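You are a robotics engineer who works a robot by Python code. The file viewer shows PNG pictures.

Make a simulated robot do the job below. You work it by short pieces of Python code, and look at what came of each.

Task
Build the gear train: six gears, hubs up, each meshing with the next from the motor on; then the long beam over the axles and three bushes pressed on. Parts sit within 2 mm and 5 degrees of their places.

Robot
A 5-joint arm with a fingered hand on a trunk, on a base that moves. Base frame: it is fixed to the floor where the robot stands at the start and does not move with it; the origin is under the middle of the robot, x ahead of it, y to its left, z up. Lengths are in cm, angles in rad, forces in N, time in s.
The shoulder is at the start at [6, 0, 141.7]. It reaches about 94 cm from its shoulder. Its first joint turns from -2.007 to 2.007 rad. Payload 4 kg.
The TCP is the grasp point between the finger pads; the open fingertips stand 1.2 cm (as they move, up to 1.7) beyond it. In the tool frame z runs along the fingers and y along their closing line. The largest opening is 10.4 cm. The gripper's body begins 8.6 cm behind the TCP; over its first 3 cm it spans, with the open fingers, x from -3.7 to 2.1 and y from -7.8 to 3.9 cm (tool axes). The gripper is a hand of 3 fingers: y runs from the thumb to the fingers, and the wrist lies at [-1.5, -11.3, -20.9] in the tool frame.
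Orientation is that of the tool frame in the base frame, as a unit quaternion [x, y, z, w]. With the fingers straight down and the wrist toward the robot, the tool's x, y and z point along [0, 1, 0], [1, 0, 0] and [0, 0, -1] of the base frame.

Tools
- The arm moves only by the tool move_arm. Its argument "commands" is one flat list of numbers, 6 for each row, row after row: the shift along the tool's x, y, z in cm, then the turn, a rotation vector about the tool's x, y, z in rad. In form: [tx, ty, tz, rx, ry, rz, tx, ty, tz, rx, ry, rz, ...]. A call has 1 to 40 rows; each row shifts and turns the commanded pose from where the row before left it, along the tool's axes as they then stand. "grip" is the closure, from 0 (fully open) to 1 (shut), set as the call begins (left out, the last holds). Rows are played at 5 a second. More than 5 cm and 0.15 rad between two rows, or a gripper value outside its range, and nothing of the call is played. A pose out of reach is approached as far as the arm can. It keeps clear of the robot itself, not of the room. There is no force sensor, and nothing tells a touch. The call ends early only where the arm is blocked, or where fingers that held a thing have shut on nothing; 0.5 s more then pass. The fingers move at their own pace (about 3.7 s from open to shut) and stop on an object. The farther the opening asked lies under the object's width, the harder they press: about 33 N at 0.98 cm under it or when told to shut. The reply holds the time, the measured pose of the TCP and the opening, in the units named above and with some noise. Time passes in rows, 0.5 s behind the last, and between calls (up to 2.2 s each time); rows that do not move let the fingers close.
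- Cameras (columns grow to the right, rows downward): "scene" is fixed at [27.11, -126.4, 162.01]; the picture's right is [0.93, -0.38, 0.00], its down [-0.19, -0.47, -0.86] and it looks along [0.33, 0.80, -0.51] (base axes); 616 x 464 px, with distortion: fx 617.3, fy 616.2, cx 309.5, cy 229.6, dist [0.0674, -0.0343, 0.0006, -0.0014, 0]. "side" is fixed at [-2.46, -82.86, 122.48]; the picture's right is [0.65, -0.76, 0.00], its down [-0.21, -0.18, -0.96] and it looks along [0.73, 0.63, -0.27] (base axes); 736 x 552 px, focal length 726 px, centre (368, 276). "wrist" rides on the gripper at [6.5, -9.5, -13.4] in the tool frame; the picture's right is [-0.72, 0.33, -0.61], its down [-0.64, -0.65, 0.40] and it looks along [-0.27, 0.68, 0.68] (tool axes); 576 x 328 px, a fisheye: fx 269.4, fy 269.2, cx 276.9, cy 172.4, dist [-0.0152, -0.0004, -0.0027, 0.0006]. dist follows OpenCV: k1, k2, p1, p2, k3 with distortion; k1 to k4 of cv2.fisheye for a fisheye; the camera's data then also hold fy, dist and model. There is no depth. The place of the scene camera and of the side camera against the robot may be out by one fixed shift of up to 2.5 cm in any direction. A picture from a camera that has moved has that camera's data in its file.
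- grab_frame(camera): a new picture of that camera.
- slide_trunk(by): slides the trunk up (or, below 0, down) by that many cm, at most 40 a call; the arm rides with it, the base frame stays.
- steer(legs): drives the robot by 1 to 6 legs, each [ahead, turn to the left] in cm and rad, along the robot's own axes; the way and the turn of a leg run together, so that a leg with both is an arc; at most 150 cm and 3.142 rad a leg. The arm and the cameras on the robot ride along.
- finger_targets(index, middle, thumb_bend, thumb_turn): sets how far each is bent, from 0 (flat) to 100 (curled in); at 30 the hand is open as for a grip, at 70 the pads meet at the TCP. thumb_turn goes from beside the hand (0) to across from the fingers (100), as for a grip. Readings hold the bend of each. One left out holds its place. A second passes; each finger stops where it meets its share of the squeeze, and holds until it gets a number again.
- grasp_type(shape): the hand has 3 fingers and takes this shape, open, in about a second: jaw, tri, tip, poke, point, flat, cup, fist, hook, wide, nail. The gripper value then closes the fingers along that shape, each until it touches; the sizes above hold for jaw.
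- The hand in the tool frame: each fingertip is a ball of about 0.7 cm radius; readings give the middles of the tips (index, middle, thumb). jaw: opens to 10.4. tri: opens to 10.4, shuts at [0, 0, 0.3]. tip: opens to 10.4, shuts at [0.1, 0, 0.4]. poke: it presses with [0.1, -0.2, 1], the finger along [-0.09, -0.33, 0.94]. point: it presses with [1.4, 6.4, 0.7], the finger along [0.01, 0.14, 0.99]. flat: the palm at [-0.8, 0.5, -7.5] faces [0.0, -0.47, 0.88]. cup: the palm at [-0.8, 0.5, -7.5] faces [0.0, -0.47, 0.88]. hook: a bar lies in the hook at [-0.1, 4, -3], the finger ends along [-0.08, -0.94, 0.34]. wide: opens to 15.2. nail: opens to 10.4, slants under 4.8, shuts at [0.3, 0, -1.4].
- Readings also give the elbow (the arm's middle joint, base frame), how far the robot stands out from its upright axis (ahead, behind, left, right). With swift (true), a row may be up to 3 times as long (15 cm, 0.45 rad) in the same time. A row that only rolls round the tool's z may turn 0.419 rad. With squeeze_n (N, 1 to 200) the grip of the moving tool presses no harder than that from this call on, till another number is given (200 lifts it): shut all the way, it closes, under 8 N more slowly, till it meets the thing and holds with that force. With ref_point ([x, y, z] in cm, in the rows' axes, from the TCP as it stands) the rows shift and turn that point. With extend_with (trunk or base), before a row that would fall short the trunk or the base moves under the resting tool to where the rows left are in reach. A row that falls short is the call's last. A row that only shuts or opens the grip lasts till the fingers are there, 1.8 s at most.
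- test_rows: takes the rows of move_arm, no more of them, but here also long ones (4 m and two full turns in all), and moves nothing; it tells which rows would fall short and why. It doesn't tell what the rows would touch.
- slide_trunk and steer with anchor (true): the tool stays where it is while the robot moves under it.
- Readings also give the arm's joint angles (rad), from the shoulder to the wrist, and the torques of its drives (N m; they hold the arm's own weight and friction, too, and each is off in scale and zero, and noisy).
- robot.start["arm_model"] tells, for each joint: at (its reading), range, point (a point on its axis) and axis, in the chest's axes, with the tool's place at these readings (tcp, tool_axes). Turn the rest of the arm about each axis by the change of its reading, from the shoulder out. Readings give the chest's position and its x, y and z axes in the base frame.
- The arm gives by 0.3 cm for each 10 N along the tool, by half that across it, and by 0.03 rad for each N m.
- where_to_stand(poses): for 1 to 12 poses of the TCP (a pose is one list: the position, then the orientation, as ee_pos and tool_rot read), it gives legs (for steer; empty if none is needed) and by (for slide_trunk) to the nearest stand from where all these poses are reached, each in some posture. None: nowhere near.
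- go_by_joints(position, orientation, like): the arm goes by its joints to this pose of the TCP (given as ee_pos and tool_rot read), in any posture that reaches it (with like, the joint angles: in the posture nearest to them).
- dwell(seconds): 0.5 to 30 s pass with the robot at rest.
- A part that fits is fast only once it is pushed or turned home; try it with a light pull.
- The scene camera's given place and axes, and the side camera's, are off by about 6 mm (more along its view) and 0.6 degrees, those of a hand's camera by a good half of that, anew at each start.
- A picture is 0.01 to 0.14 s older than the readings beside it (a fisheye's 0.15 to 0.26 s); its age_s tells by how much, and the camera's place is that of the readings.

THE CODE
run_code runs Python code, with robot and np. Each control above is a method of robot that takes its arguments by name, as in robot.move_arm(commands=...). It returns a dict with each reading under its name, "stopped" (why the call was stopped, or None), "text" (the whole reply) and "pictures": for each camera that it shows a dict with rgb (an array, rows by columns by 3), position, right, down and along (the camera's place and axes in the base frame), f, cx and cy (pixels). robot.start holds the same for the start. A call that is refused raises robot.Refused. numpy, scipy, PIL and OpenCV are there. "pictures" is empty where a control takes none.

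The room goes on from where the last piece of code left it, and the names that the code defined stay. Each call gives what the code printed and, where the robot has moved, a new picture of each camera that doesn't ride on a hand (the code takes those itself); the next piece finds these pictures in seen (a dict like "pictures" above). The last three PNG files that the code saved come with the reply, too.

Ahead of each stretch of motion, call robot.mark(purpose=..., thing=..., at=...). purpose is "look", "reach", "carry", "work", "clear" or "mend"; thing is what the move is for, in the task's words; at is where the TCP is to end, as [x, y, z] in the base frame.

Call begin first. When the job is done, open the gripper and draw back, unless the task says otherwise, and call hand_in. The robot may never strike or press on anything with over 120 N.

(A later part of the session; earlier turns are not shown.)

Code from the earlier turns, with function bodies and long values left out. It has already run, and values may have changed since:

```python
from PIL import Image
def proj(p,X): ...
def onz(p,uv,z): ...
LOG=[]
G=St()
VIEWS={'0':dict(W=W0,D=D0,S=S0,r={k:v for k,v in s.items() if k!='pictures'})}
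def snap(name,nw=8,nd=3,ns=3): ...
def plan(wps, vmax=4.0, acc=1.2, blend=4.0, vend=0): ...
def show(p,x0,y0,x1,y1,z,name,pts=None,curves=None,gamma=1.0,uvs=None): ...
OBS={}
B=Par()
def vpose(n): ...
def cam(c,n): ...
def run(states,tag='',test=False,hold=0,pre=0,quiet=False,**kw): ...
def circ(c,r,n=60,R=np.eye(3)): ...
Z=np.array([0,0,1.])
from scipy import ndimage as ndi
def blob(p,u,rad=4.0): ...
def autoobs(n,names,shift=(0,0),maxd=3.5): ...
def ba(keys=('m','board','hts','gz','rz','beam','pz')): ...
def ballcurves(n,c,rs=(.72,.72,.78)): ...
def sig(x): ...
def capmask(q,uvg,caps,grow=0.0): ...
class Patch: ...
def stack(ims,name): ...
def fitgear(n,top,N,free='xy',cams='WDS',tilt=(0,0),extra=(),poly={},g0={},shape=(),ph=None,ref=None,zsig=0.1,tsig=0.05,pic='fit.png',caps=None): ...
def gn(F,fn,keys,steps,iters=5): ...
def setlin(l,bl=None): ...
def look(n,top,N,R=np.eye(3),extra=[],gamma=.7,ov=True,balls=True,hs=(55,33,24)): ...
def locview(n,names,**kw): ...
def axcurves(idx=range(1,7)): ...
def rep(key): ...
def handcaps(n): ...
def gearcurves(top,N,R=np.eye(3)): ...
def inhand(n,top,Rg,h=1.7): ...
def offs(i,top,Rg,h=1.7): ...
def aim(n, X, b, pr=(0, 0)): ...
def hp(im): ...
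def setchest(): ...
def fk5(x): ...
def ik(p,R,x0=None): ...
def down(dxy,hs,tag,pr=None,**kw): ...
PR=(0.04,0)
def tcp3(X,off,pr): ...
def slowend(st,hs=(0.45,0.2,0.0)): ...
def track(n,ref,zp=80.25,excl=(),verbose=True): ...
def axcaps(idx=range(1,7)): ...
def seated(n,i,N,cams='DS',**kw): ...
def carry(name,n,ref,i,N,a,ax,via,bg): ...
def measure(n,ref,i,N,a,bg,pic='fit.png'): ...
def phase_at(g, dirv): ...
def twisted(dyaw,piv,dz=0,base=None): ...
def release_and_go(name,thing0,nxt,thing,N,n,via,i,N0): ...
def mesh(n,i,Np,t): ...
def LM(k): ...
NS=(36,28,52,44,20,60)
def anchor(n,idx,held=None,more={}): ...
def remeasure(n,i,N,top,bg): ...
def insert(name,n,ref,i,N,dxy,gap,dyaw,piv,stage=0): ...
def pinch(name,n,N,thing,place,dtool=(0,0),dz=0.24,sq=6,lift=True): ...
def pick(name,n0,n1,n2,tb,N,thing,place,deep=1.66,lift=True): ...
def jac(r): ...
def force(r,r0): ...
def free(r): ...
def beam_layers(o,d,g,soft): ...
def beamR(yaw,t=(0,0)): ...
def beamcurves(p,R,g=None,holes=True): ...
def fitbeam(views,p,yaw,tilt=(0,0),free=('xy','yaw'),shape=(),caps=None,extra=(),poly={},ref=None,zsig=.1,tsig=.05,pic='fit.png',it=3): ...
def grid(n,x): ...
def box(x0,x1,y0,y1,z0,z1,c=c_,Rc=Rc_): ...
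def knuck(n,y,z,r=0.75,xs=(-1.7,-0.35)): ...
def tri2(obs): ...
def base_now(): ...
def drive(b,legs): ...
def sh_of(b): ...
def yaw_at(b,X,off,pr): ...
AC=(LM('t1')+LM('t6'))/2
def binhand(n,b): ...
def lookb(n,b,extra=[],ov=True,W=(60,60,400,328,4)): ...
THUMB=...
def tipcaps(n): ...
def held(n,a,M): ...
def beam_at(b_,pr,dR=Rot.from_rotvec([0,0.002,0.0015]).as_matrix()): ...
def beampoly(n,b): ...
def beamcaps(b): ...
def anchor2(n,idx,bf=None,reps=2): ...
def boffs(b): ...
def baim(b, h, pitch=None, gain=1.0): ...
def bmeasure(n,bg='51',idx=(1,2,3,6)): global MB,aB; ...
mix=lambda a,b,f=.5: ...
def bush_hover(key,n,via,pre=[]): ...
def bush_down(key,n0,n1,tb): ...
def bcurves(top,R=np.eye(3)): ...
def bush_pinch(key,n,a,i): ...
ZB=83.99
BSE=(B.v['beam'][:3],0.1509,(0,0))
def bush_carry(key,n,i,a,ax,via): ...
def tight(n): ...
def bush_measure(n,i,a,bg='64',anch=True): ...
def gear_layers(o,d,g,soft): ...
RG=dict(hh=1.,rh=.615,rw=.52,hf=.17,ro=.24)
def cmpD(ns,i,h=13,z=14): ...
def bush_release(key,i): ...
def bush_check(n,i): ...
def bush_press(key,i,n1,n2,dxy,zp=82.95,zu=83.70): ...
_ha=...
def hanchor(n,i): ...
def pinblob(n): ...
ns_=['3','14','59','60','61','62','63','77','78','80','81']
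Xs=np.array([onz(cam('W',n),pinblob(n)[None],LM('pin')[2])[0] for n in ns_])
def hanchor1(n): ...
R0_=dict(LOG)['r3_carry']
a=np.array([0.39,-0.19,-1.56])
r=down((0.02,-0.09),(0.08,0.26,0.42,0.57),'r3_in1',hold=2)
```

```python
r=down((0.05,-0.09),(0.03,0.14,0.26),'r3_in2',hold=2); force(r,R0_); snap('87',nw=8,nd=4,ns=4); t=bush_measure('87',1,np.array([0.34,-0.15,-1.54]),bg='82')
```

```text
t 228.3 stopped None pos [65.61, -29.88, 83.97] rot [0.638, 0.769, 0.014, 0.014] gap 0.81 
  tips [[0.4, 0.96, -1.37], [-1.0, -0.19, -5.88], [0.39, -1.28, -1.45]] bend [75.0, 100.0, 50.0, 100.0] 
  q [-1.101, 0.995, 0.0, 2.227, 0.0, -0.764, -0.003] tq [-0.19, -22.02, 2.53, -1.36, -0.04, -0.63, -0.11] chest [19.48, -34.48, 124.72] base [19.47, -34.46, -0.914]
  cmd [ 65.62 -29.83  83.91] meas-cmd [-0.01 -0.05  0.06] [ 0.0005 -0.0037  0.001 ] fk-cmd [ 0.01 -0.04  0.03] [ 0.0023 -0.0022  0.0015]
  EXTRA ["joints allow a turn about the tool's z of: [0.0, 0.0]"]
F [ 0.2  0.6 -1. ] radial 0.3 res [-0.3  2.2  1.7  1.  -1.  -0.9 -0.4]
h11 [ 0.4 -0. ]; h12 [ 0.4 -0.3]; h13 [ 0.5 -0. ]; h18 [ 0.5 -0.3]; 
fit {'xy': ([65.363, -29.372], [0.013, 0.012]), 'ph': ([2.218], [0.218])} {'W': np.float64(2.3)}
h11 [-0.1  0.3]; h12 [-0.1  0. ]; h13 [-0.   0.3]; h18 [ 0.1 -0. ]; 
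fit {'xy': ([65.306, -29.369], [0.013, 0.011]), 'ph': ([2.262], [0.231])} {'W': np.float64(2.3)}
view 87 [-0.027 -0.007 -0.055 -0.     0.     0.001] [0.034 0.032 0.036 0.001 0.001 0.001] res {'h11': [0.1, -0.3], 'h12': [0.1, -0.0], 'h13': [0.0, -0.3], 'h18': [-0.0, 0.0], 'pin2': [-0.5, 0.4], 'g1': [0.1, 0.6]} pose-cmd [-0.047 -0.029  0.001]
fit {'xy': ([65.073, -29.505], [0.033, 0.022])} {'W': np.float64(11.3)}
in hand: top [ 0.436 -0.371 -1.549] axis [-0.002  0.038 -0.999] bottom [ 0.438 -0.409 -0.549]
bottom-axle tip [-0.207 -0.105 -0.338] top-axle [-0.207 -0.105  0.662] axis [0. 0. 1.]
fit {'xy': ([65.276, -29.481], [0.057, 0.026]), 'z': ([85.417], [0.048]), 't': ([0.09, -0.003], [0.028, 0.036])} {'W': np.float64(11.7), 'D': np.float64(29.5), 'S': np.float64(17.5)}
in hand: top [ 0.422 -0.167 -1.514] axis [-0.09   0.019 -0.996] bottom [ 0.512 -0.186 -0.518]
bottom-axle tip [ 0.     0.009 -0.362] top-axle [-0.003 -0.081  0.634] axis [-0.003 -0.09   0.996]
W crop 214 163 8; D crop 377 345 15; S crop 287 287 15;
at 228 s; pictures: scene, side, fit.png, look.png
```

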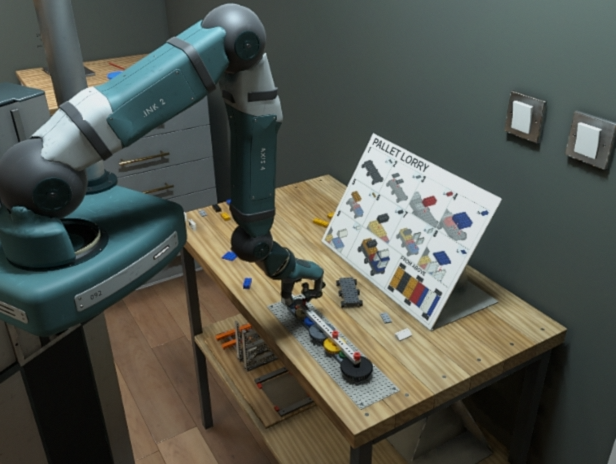

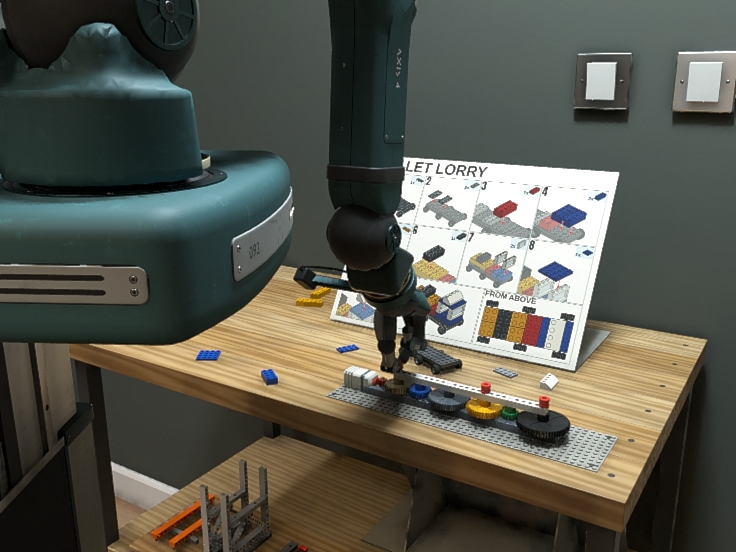

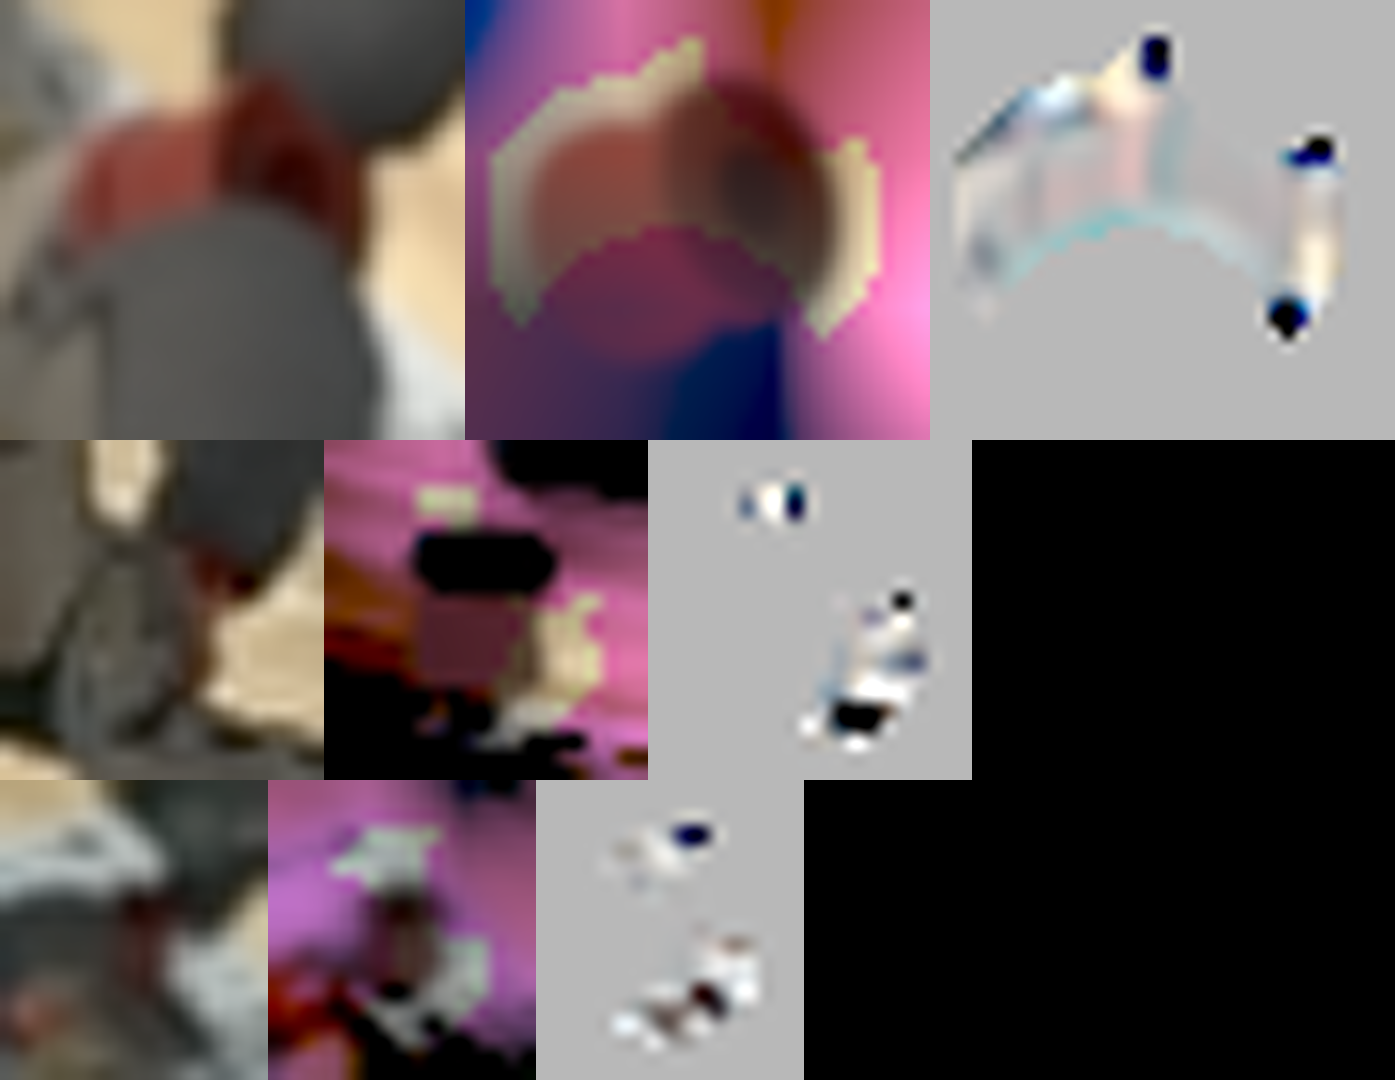

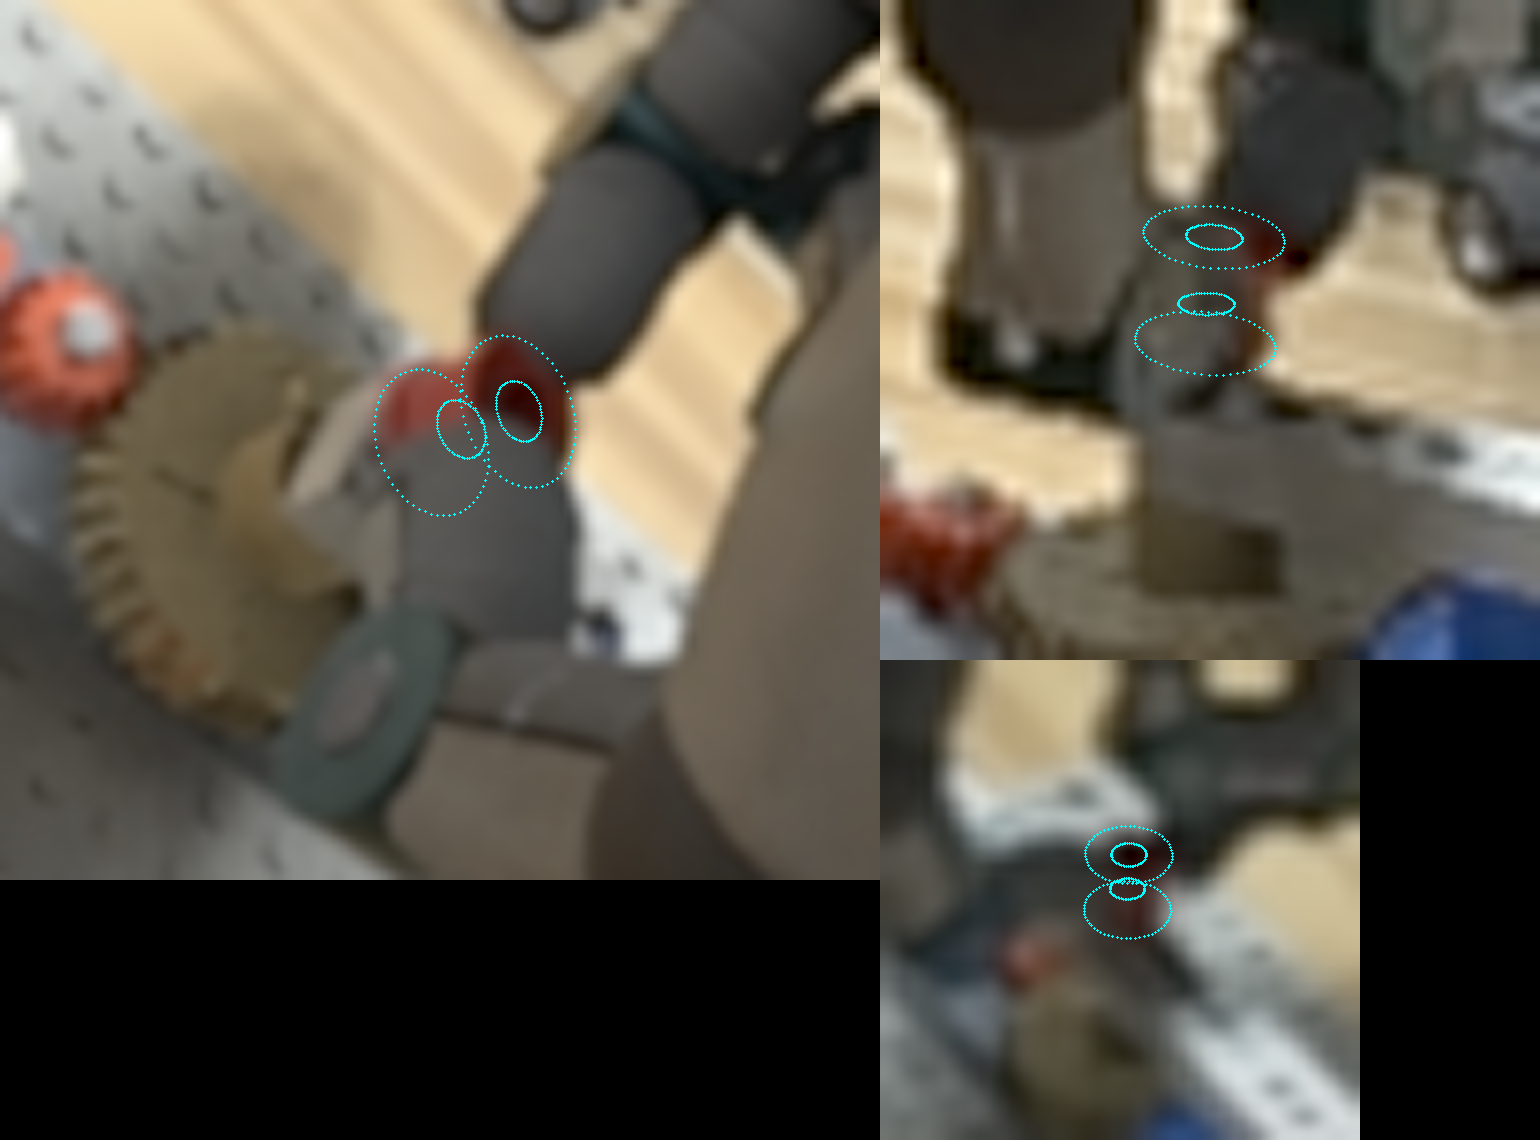

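```python
robot.mark(purpose='work',thing='bush',at=[float(G.p[0]),float(G.p[1]),82.95])
ok=bush_press('r3',1,'88','89',(-0.01,0.07))
cmpD(['87','88']+(['89'] if ok else []),1)
```

```text
t 230.4 stopped None pos [65.51, -29.77, 83.43] rot [0.638, 0.77, 0.016, 0.015] gap 0.86 
  tips [[0.44, 0.95, -1.5], [-0.99, -0.22, -5.76], [0.21, -1.34, -1.52]] bend [75.0, 100.0, 50.0, 100.0] 
  q [-1.107, 1.018, 0.0, 2.213, 0.0, -0.777, 0.0] tq [-1.25, -16.68, 2.34, -0.69, -0.03, 0.69, -0.11] chest [19.38, -34.55, 124.77] base [19.48, -34.47, -0.914]
  cmd [ 65.61 -29.76  82.95] meas-cmd [-0.1  -0.01  0.48] [-0.0038 -0.0027  0.0014] fk-cmd [-0.    0.12  0.42] [-0.0025  0.0002 -0.0003]
  EXTRA ["joints allow a turn about the tool's z of: [0.0, 0.0]"]
F [-1.1 -2.6 12.8] radial -1.7 res [ 0.6  2.3  0.4  0.9 -0.5 -0.7  0.8]
h11 [0.7 0.2]; h12 [0.9 0.2]; h13 [0.9 0.1]; h18 [-0.7 -0.7]; 
fit {'xy': ([65.344, -29.435], [0.013, 0.013]), 'ph': ([1.856], [0.264])} {'W': np.float64(2.3)}
h11 [-0.   0.1]; h12 [0.2 0.2]; h13 [0.2 0.1]; h18 [-1.1 -0.5]; 
fit {'xy': ([65.291, -29.379], [0.013, 0.012]), 'ph': ([1.756], [0.256])} {'W': np.float64(2.3)}
view 88 [-0.03   0.053 -0.03  -0.    -0.     0.   ] [0.027 0.02  0.03  0.001 0.001 0.001] res {'h11': [0.0, -0.1], 'h12': [-0.2, -0.2], 'h13': [-0.2, -0.1], 'h18': [1.1, 0.5], 'pin2': [-0.1, 0.0], 'g1': [0.1, 0.3]} pose-cmd [-0.074  0.074  0.416]
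t 231.7 stopped None pos [65.58, -29.81, 83.41] rot [0.637, 0.77, 0.015, 0.012] gap 0.71 
  tips [[0.28, 0.97, -1.41], [-0.99, -0.22, -5.76], [0.27, -1.17, -1.54]] bend [75.0, 100.0, 50.0, 100.0] 
  q [-1.107, 1.009, 0.0, 2.22, 0.0, -0.771, 0.0] tq [-0.24, -24.98, 2.57, -2.97, 0.01, -1.25, -0.06] chest [19.39, -34.46, 124.7] base [19.47, -34.47, -0.914]
  cmd [ 65.61 -29.76  83.7 ] meas-cmd [-0.03 -0.05 -0.29] [ 0.0016  0.0006 -0.0001] fk-cmd [-0.18  0.17 -0.22] [ 0.0025  0.     -0.0005]
  EXTRA ["joints allow a turn about the tool's z of: [0.0, 0.0]"]
F [-1.6  0.1 -3.3] radial -1.6 res [-0.3  0.2  1.9  0.2  1.5 -0.2 -0.5]
h11 [-0.2 -0. ]; h12 [-0.4  0.1]; h13 [-0.3  0.2]; h18 [-0.2  0.1]; 
fit {'xy': ([65.289, -29.407], [0.013, 0.009]), 'ph': ([1.829], [0.137])} {'W': np.float64(2.2)}
h11 [-0.  -0.1]; h12 [-0.2  0.1]; h13 [-0.1  0.1]; h18 [0.  0.1]; 
fit {'xy': ([65.303, -29.397], [0.013, 0.009]), 'ph': ([2.059], [0.136])} {'W': np.float64(2.3)}
view 89 [-0.012  0.008  0.03  -0.     0.     0.   ] [0.025 0.02  0.027 0.001 0.001 0.001] res {'h11': [0.0, 0.1], 'h12': [0.2, -0.1], 'h13': [0.1, -0.1], 'h18': [-0.0, -0.1], 'pin2': [-0.1, 0.0], 'g1': [-0.1, 0.3]} pose-cmd [-0.093  0.078 -0.192]
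at 232 s; pictures: scene, side, a.png
```

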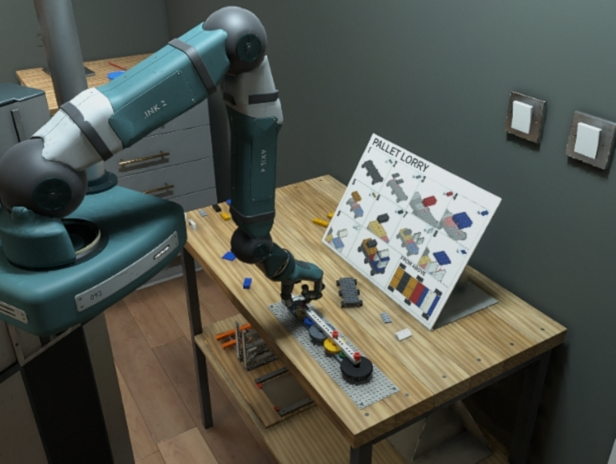

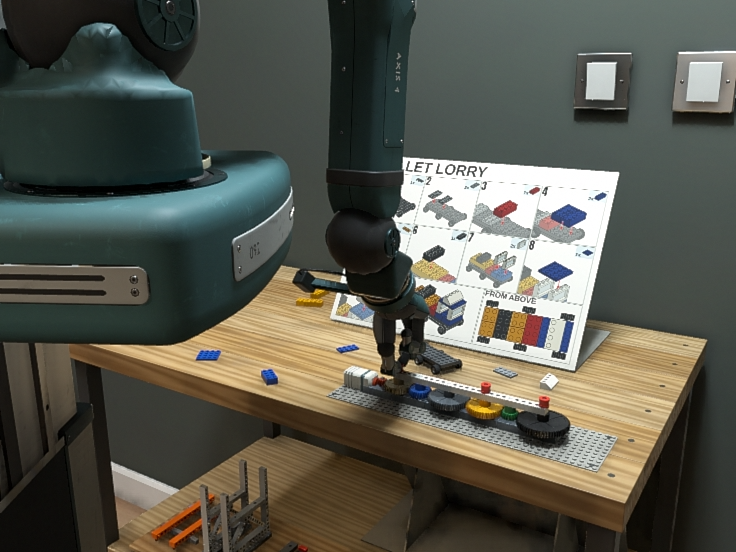

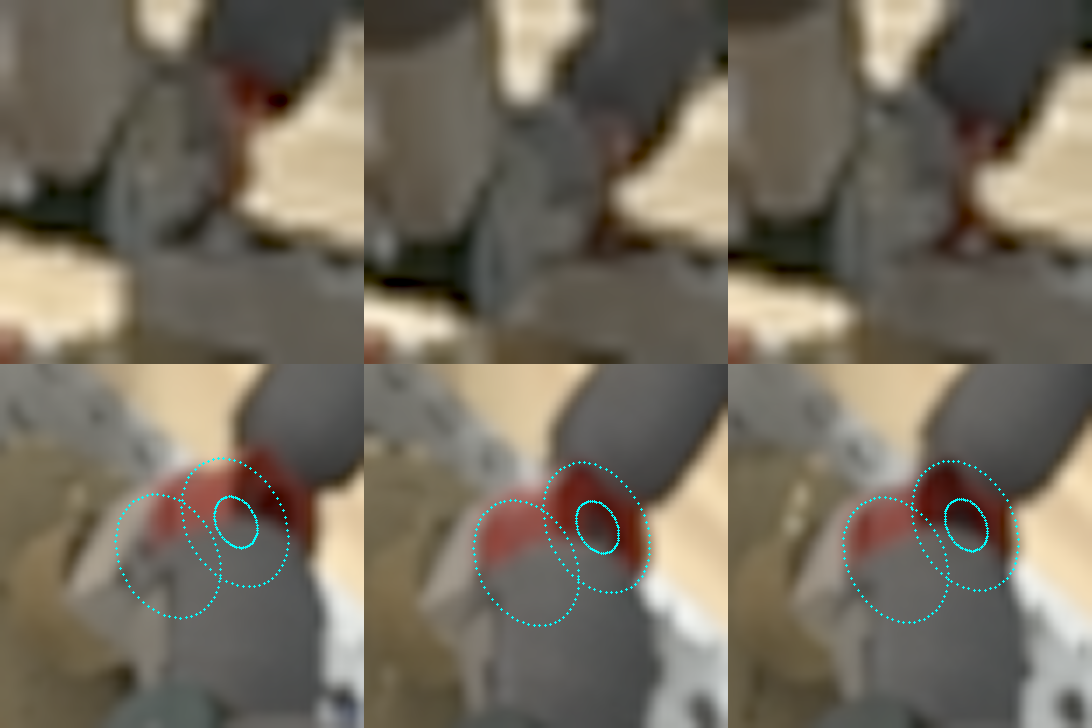

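```python
end=np.array([64.5,-34.0,97.0])
st=plan([np.r_[G.p[:2],88,PR],np.r_[end,PR]],blend=2.5,acc=0.8,vmax=2.5); run(st,test=True)
bush_release('r3',1); robot.mark(purpose='clear',thing='gear train',at=end.tolist())
r=run(st,'away',grip=0.0,hold=5); snap('90',nw=12,nd=10,ns=10)
show(cam('D','90'),335,345,585,450,7,'a.png'); show(cam('W','90'),40,130,380,328,5,'w.png',gamma=.85); show(cam('S','90'),270,280,390,395,9,'b.png')
```

```text
9 every row is in reach
fingertips at the last pose, as now bent (base frame): [[65.4, -33.6, 98.4], [64.2, -34.9, 102.7], [63.2, -33.8, 98.4]]
  cmd [ 65.61 -29.76  83.7 ] meas-cmd [-0.14  0.01 -0.15] [ 0.0016  0.0006 -0.0001] fk-cmd [-0.04  0.19 -0.05] [-0.0006 -0.     -0.0003]
  EXTRA ["joints allow a turn about the tool's z of: [0.0, 0.0]"]
t 235.9 stopped None pos [64.46, -34.05, 96.75] rot [0.672, 0.74, 0.014, 0.015] gap 9.56 
  tips [[0.0, 5.78, 0.21], [-0.99, -0.47, -4.67], [-0.08, -5.94, 0.16]] bend [31.0, 93.0, 31.0, 97.0] 
  q [-1.011, 0.545, 0.0, 2.454, 0.0, -0.546, -0.005] tq [-0.27, -18.01, 2.36, -3.18, -0.06, -0.57, -0.1] chest [19.37, -34.47, 124.7] base [19.48, -34.47, -0.914]
  cmd [ 64.5 -34.   97. ] meas-cmd [-0.04 -0.05 -0.25] [-0.0009 -0.0033 -0.0027] fk-cmd [-0.05  0.11 -0.21] [-0.0027 -0.0031 -0.0032]
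  EXTRA ["joints allow a turn about the tool's z of: [0.0, 0.0]"]
at 239 s; pictures: scene, side, a.png, w.png, b.png
```

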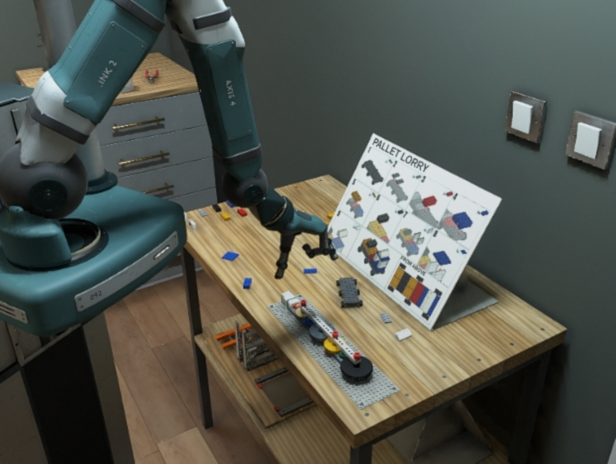

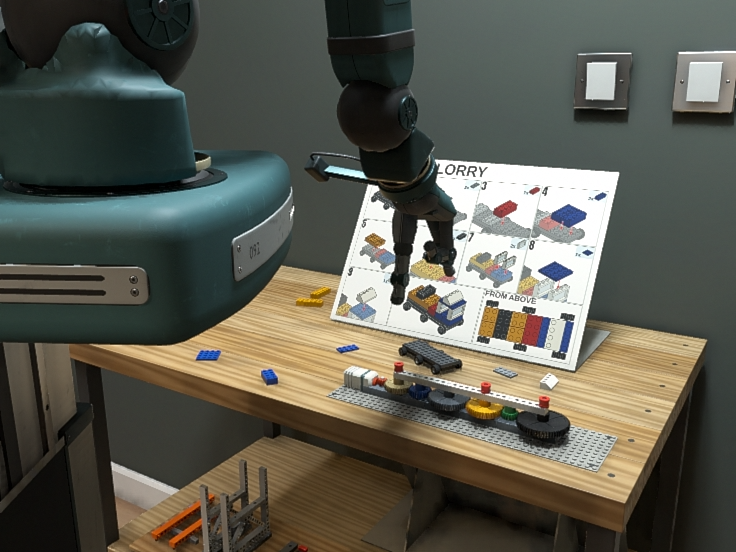

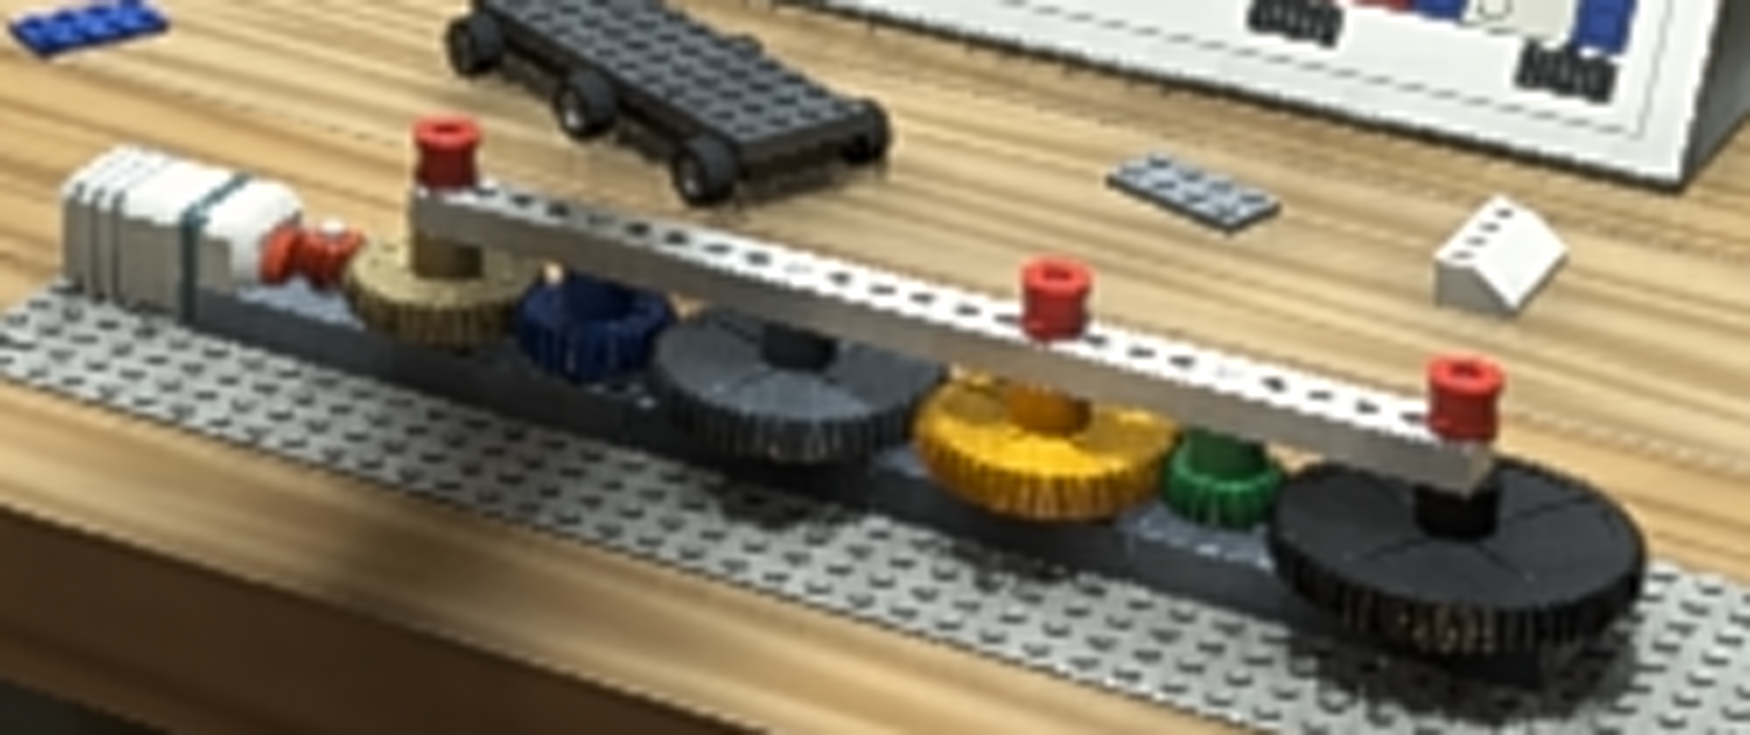

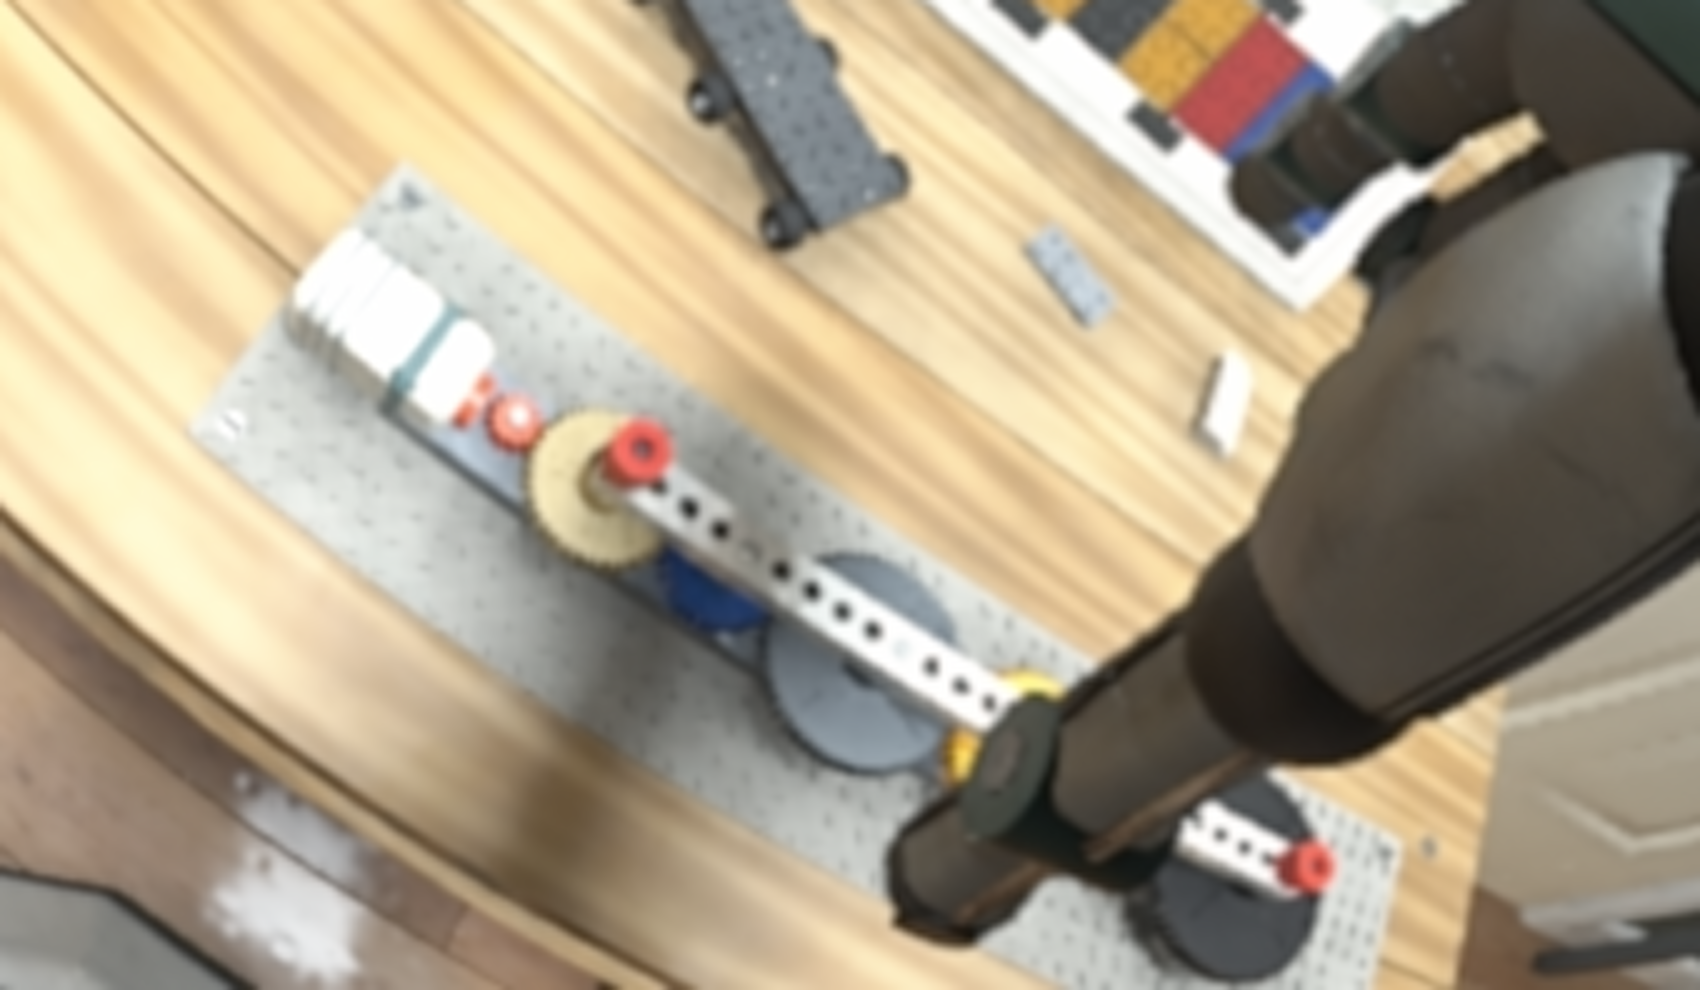

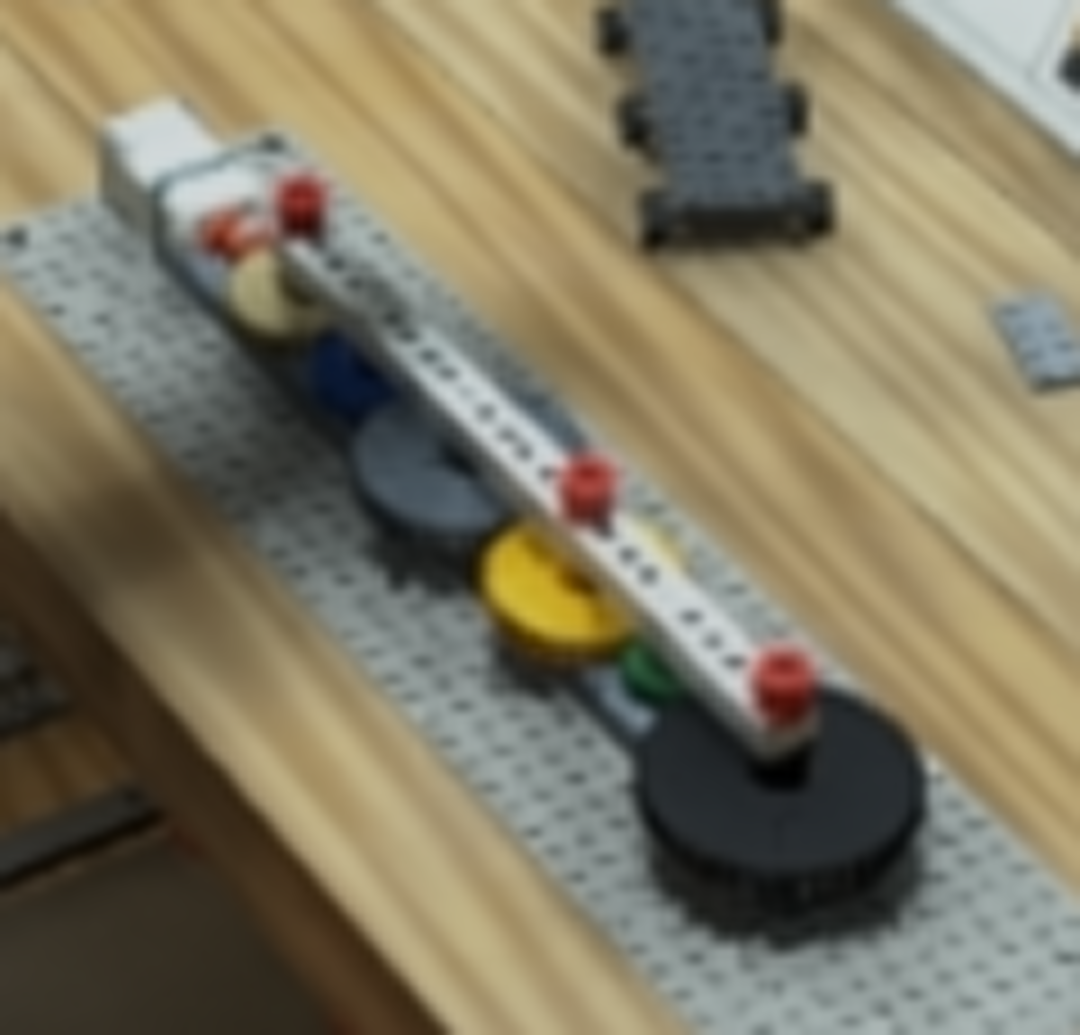

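```python
for i in (1,4,6):
    X=np.r_[LM('t%d'%i)[:2],ZB+1]; t=fitgear('90',X,0,free='xyzt',cams='DS',g0=RG,caps=[],pic=None); print('BUSH',i,(t[0]-X).round(3),'tilt deg',np.degrees(np.arccos(t[1][2,2])).round(1))
bc=[(np.r_[LM('t%d'%i)[:2],ZB+.8],np.r_[LM('t%d'%i)[:2],ZB+.3],0.66) for i in (1,4,6)]
bs=fitbeam([('D','90'),('S','90')],AC*[1,1,0]+Z*84.0,0.1509,free=('xy','z','yaw','pt'),caps=bc,zsig=.3,tsig=.2,pic=None); boffs(bs)
for i,N in enumerate(NS):
    X=LM('b%d'%(i+1))+Z*1.7; t=fitgear('90',X,N,cams='DS',free='xyzt',caps=beamcaps(BSE)+bc,pic=None); print('GEAR',i+1,(t[0]-X).round(3),'tilt deg',np.degrees(np.arccos(t[1][2,2])).round(1))
k0=list(VIEWS)[0]
i1=np.hstack([show(cam('S',n),160,110,600,450,2,None) for n in (k0,'90')]); Image.fromarray(i1).save('a.png')
```

```text
fit {'xy': ([65.282, -29.415], [0.057, 0.053]), 'z': ([85.018], [0.037]), 't': ([0.022, -0.015], [0.027, 0.029])} {'D': np.float64(16.0), 'S': np.float64(10.4)}
BUSH 1 [ 0.002 -0.015  0.028] tilt deg 1.5
fit {'xy': ([67.115, -41.242], [0.09, 0.062]), 'z': ([85.003], [0.054]), 't': ([0.012, -0.023], [0.034, 0.037])} {'D': np.float64(24.3), 'S': np.float64(17.5)}
BUSH 4 [0.032 0.022 0.013] tilt deg 1.5
fit {'xy': ([68.266, -48.322], [0.067, 0.04]), 'z': ([84.942], [0.039]), 't': ([0.01, -0.018], [0.027, 0.03])} {'D': np.float64(17.6), 'S': np.float64(11.7)}
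BUSH 6 [ 0.1    0.06  -0.048] tilt deg 1.2
fit {'xy': ([66.7351, -38.849], [0.0108, 0.0085]), 'z': ([83.9578], [0.0067]), 'yaw': ([0.1474], [0.0016]), 'pt': ([-0.001], [0.0009])} {('D', '90'): 12.2, ('S', '90'): 9.6}
  axle 1 hole bottom - tip (along, out, up) [-0.039  0.052 -1.634]
  axle 4 hole bottom - tip (along, out, up) [-0.039  0.01  -1.622]
  axle 6 hole bottom - tip (along, out, up) [-0.039 -0.015 -1.615]
  yaw err -0.0035 roll,pitch [ 0.    -0.001]
fit {'xy': ([65.246, -29.451], [0.033, 0.028]), 'z': ([83.235], [0.02]), 't': ([-0.007, -0.014], [0.008, 0.01]), 'ph': ([0.673], [0.522])} {'D': np.float64(8.4), 'S': np.float64(11.0)}
GEAR 1 [-0.033 -0.051  0.024] tilt deg 0.9
fit {'xy': ([65.642, -32.533], [0.064, 0.051]), 'z': ([83.215], [0.035]), 't': ([-0.008, 0.004], [0.018, 0.018]), 'ph': ([4.228], [0.868])} {'D': np.float64(5.0), 'S': np.float64(3.1)}
GEAR 2 [-0.118  0.031  0.004] tilt deg 0.5
fit {'xy': ([66.306, -36.533], [0.019, 0.016]), 'z': ([83.226], [0.014]), 't': ([0.007, -0.002], [0.005, 0.005]), 'ph': ([0.108], [0.249])} {'D': np.float64(6.1), 'S': np.float64(5.8)}
GEAR 3 [-0.055 -0.014  0.015] tilt deg 0.4
fit {'xy': ([67.021, -41.302], [0.027, 0.021]), 'z': ([83.256], [0.018]), 't': ([0.0, -0.024], [0.006, 0.009]), 'ph': ([4.413], [0.387])} {'D': np.float64(12.3), 'S': np.float64(9.1)}
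GEAR 4 [-0.063 -0.038  0.044] tilt deg 1.4
fit {'xy': ([67.556, -44.421], [0.063, 0.044]), 'z': ([83.208], [0.036]), 't': ([0.009, 0.009], [0.021, 0.021]), 'ph': ([3.491], [0.644])} {'D': np.float64(9.1), 'S': np.float64(8.4)}
GEAR 5 [-0.008  0.006 -0.004] tilt deg 0.7
fit {'xy': ([68.173, -48.372], [0.018, 0.01]), 'z': ([83.173], [0.011]), 't': ([-0.007, 0.007], [0.002, 0.002]), 'ph': ([1.546], [0.196])} {'D': np.float64(4.2), 'S': np.float64(4.0)}
GEAR 6 [ 0.007  0.01  -0.039] tilt deg 0.6
at 239 s; pictures: a.png
```

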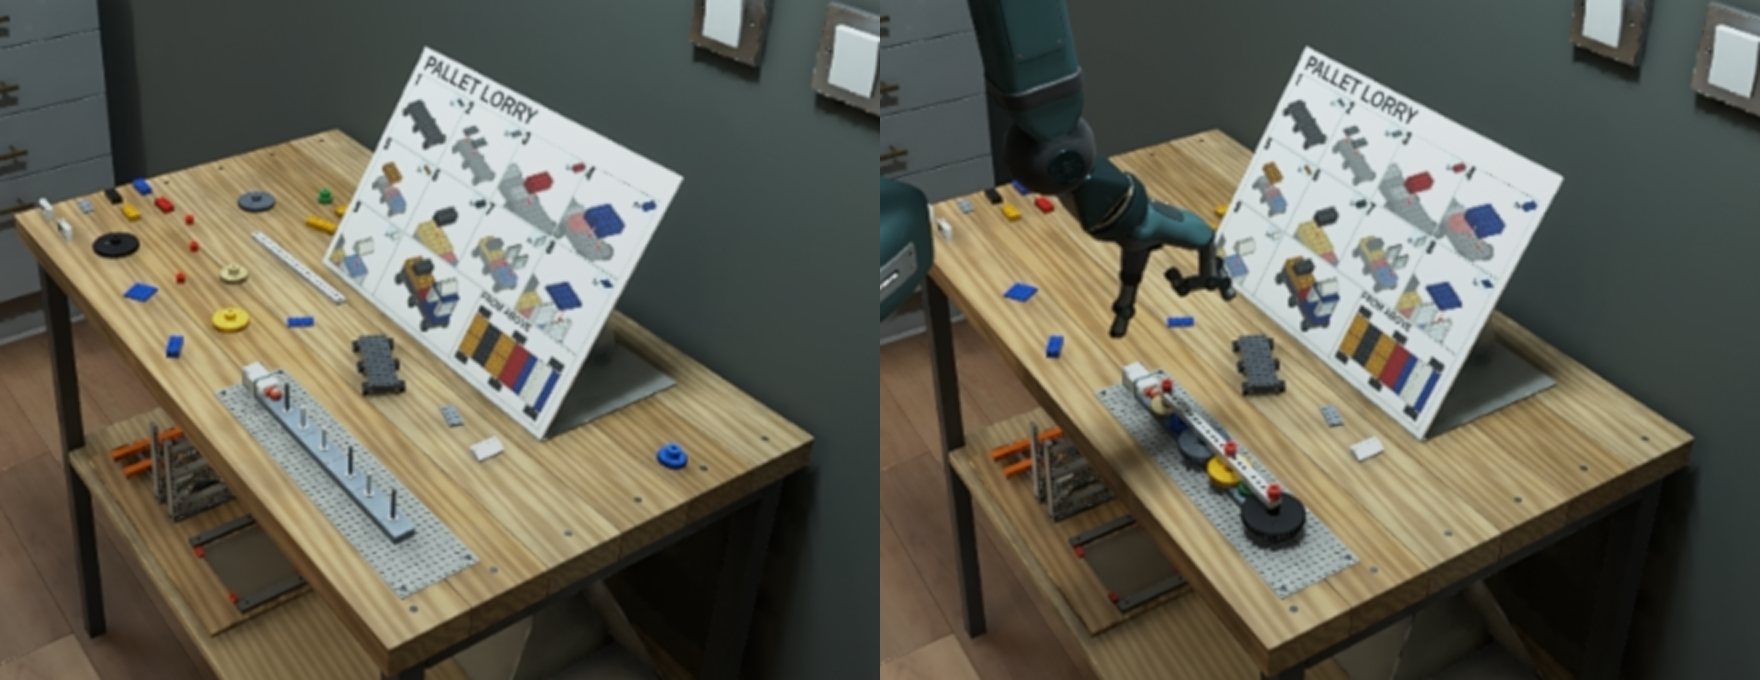

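Request:
hand_in()

```text
Handed in.
```

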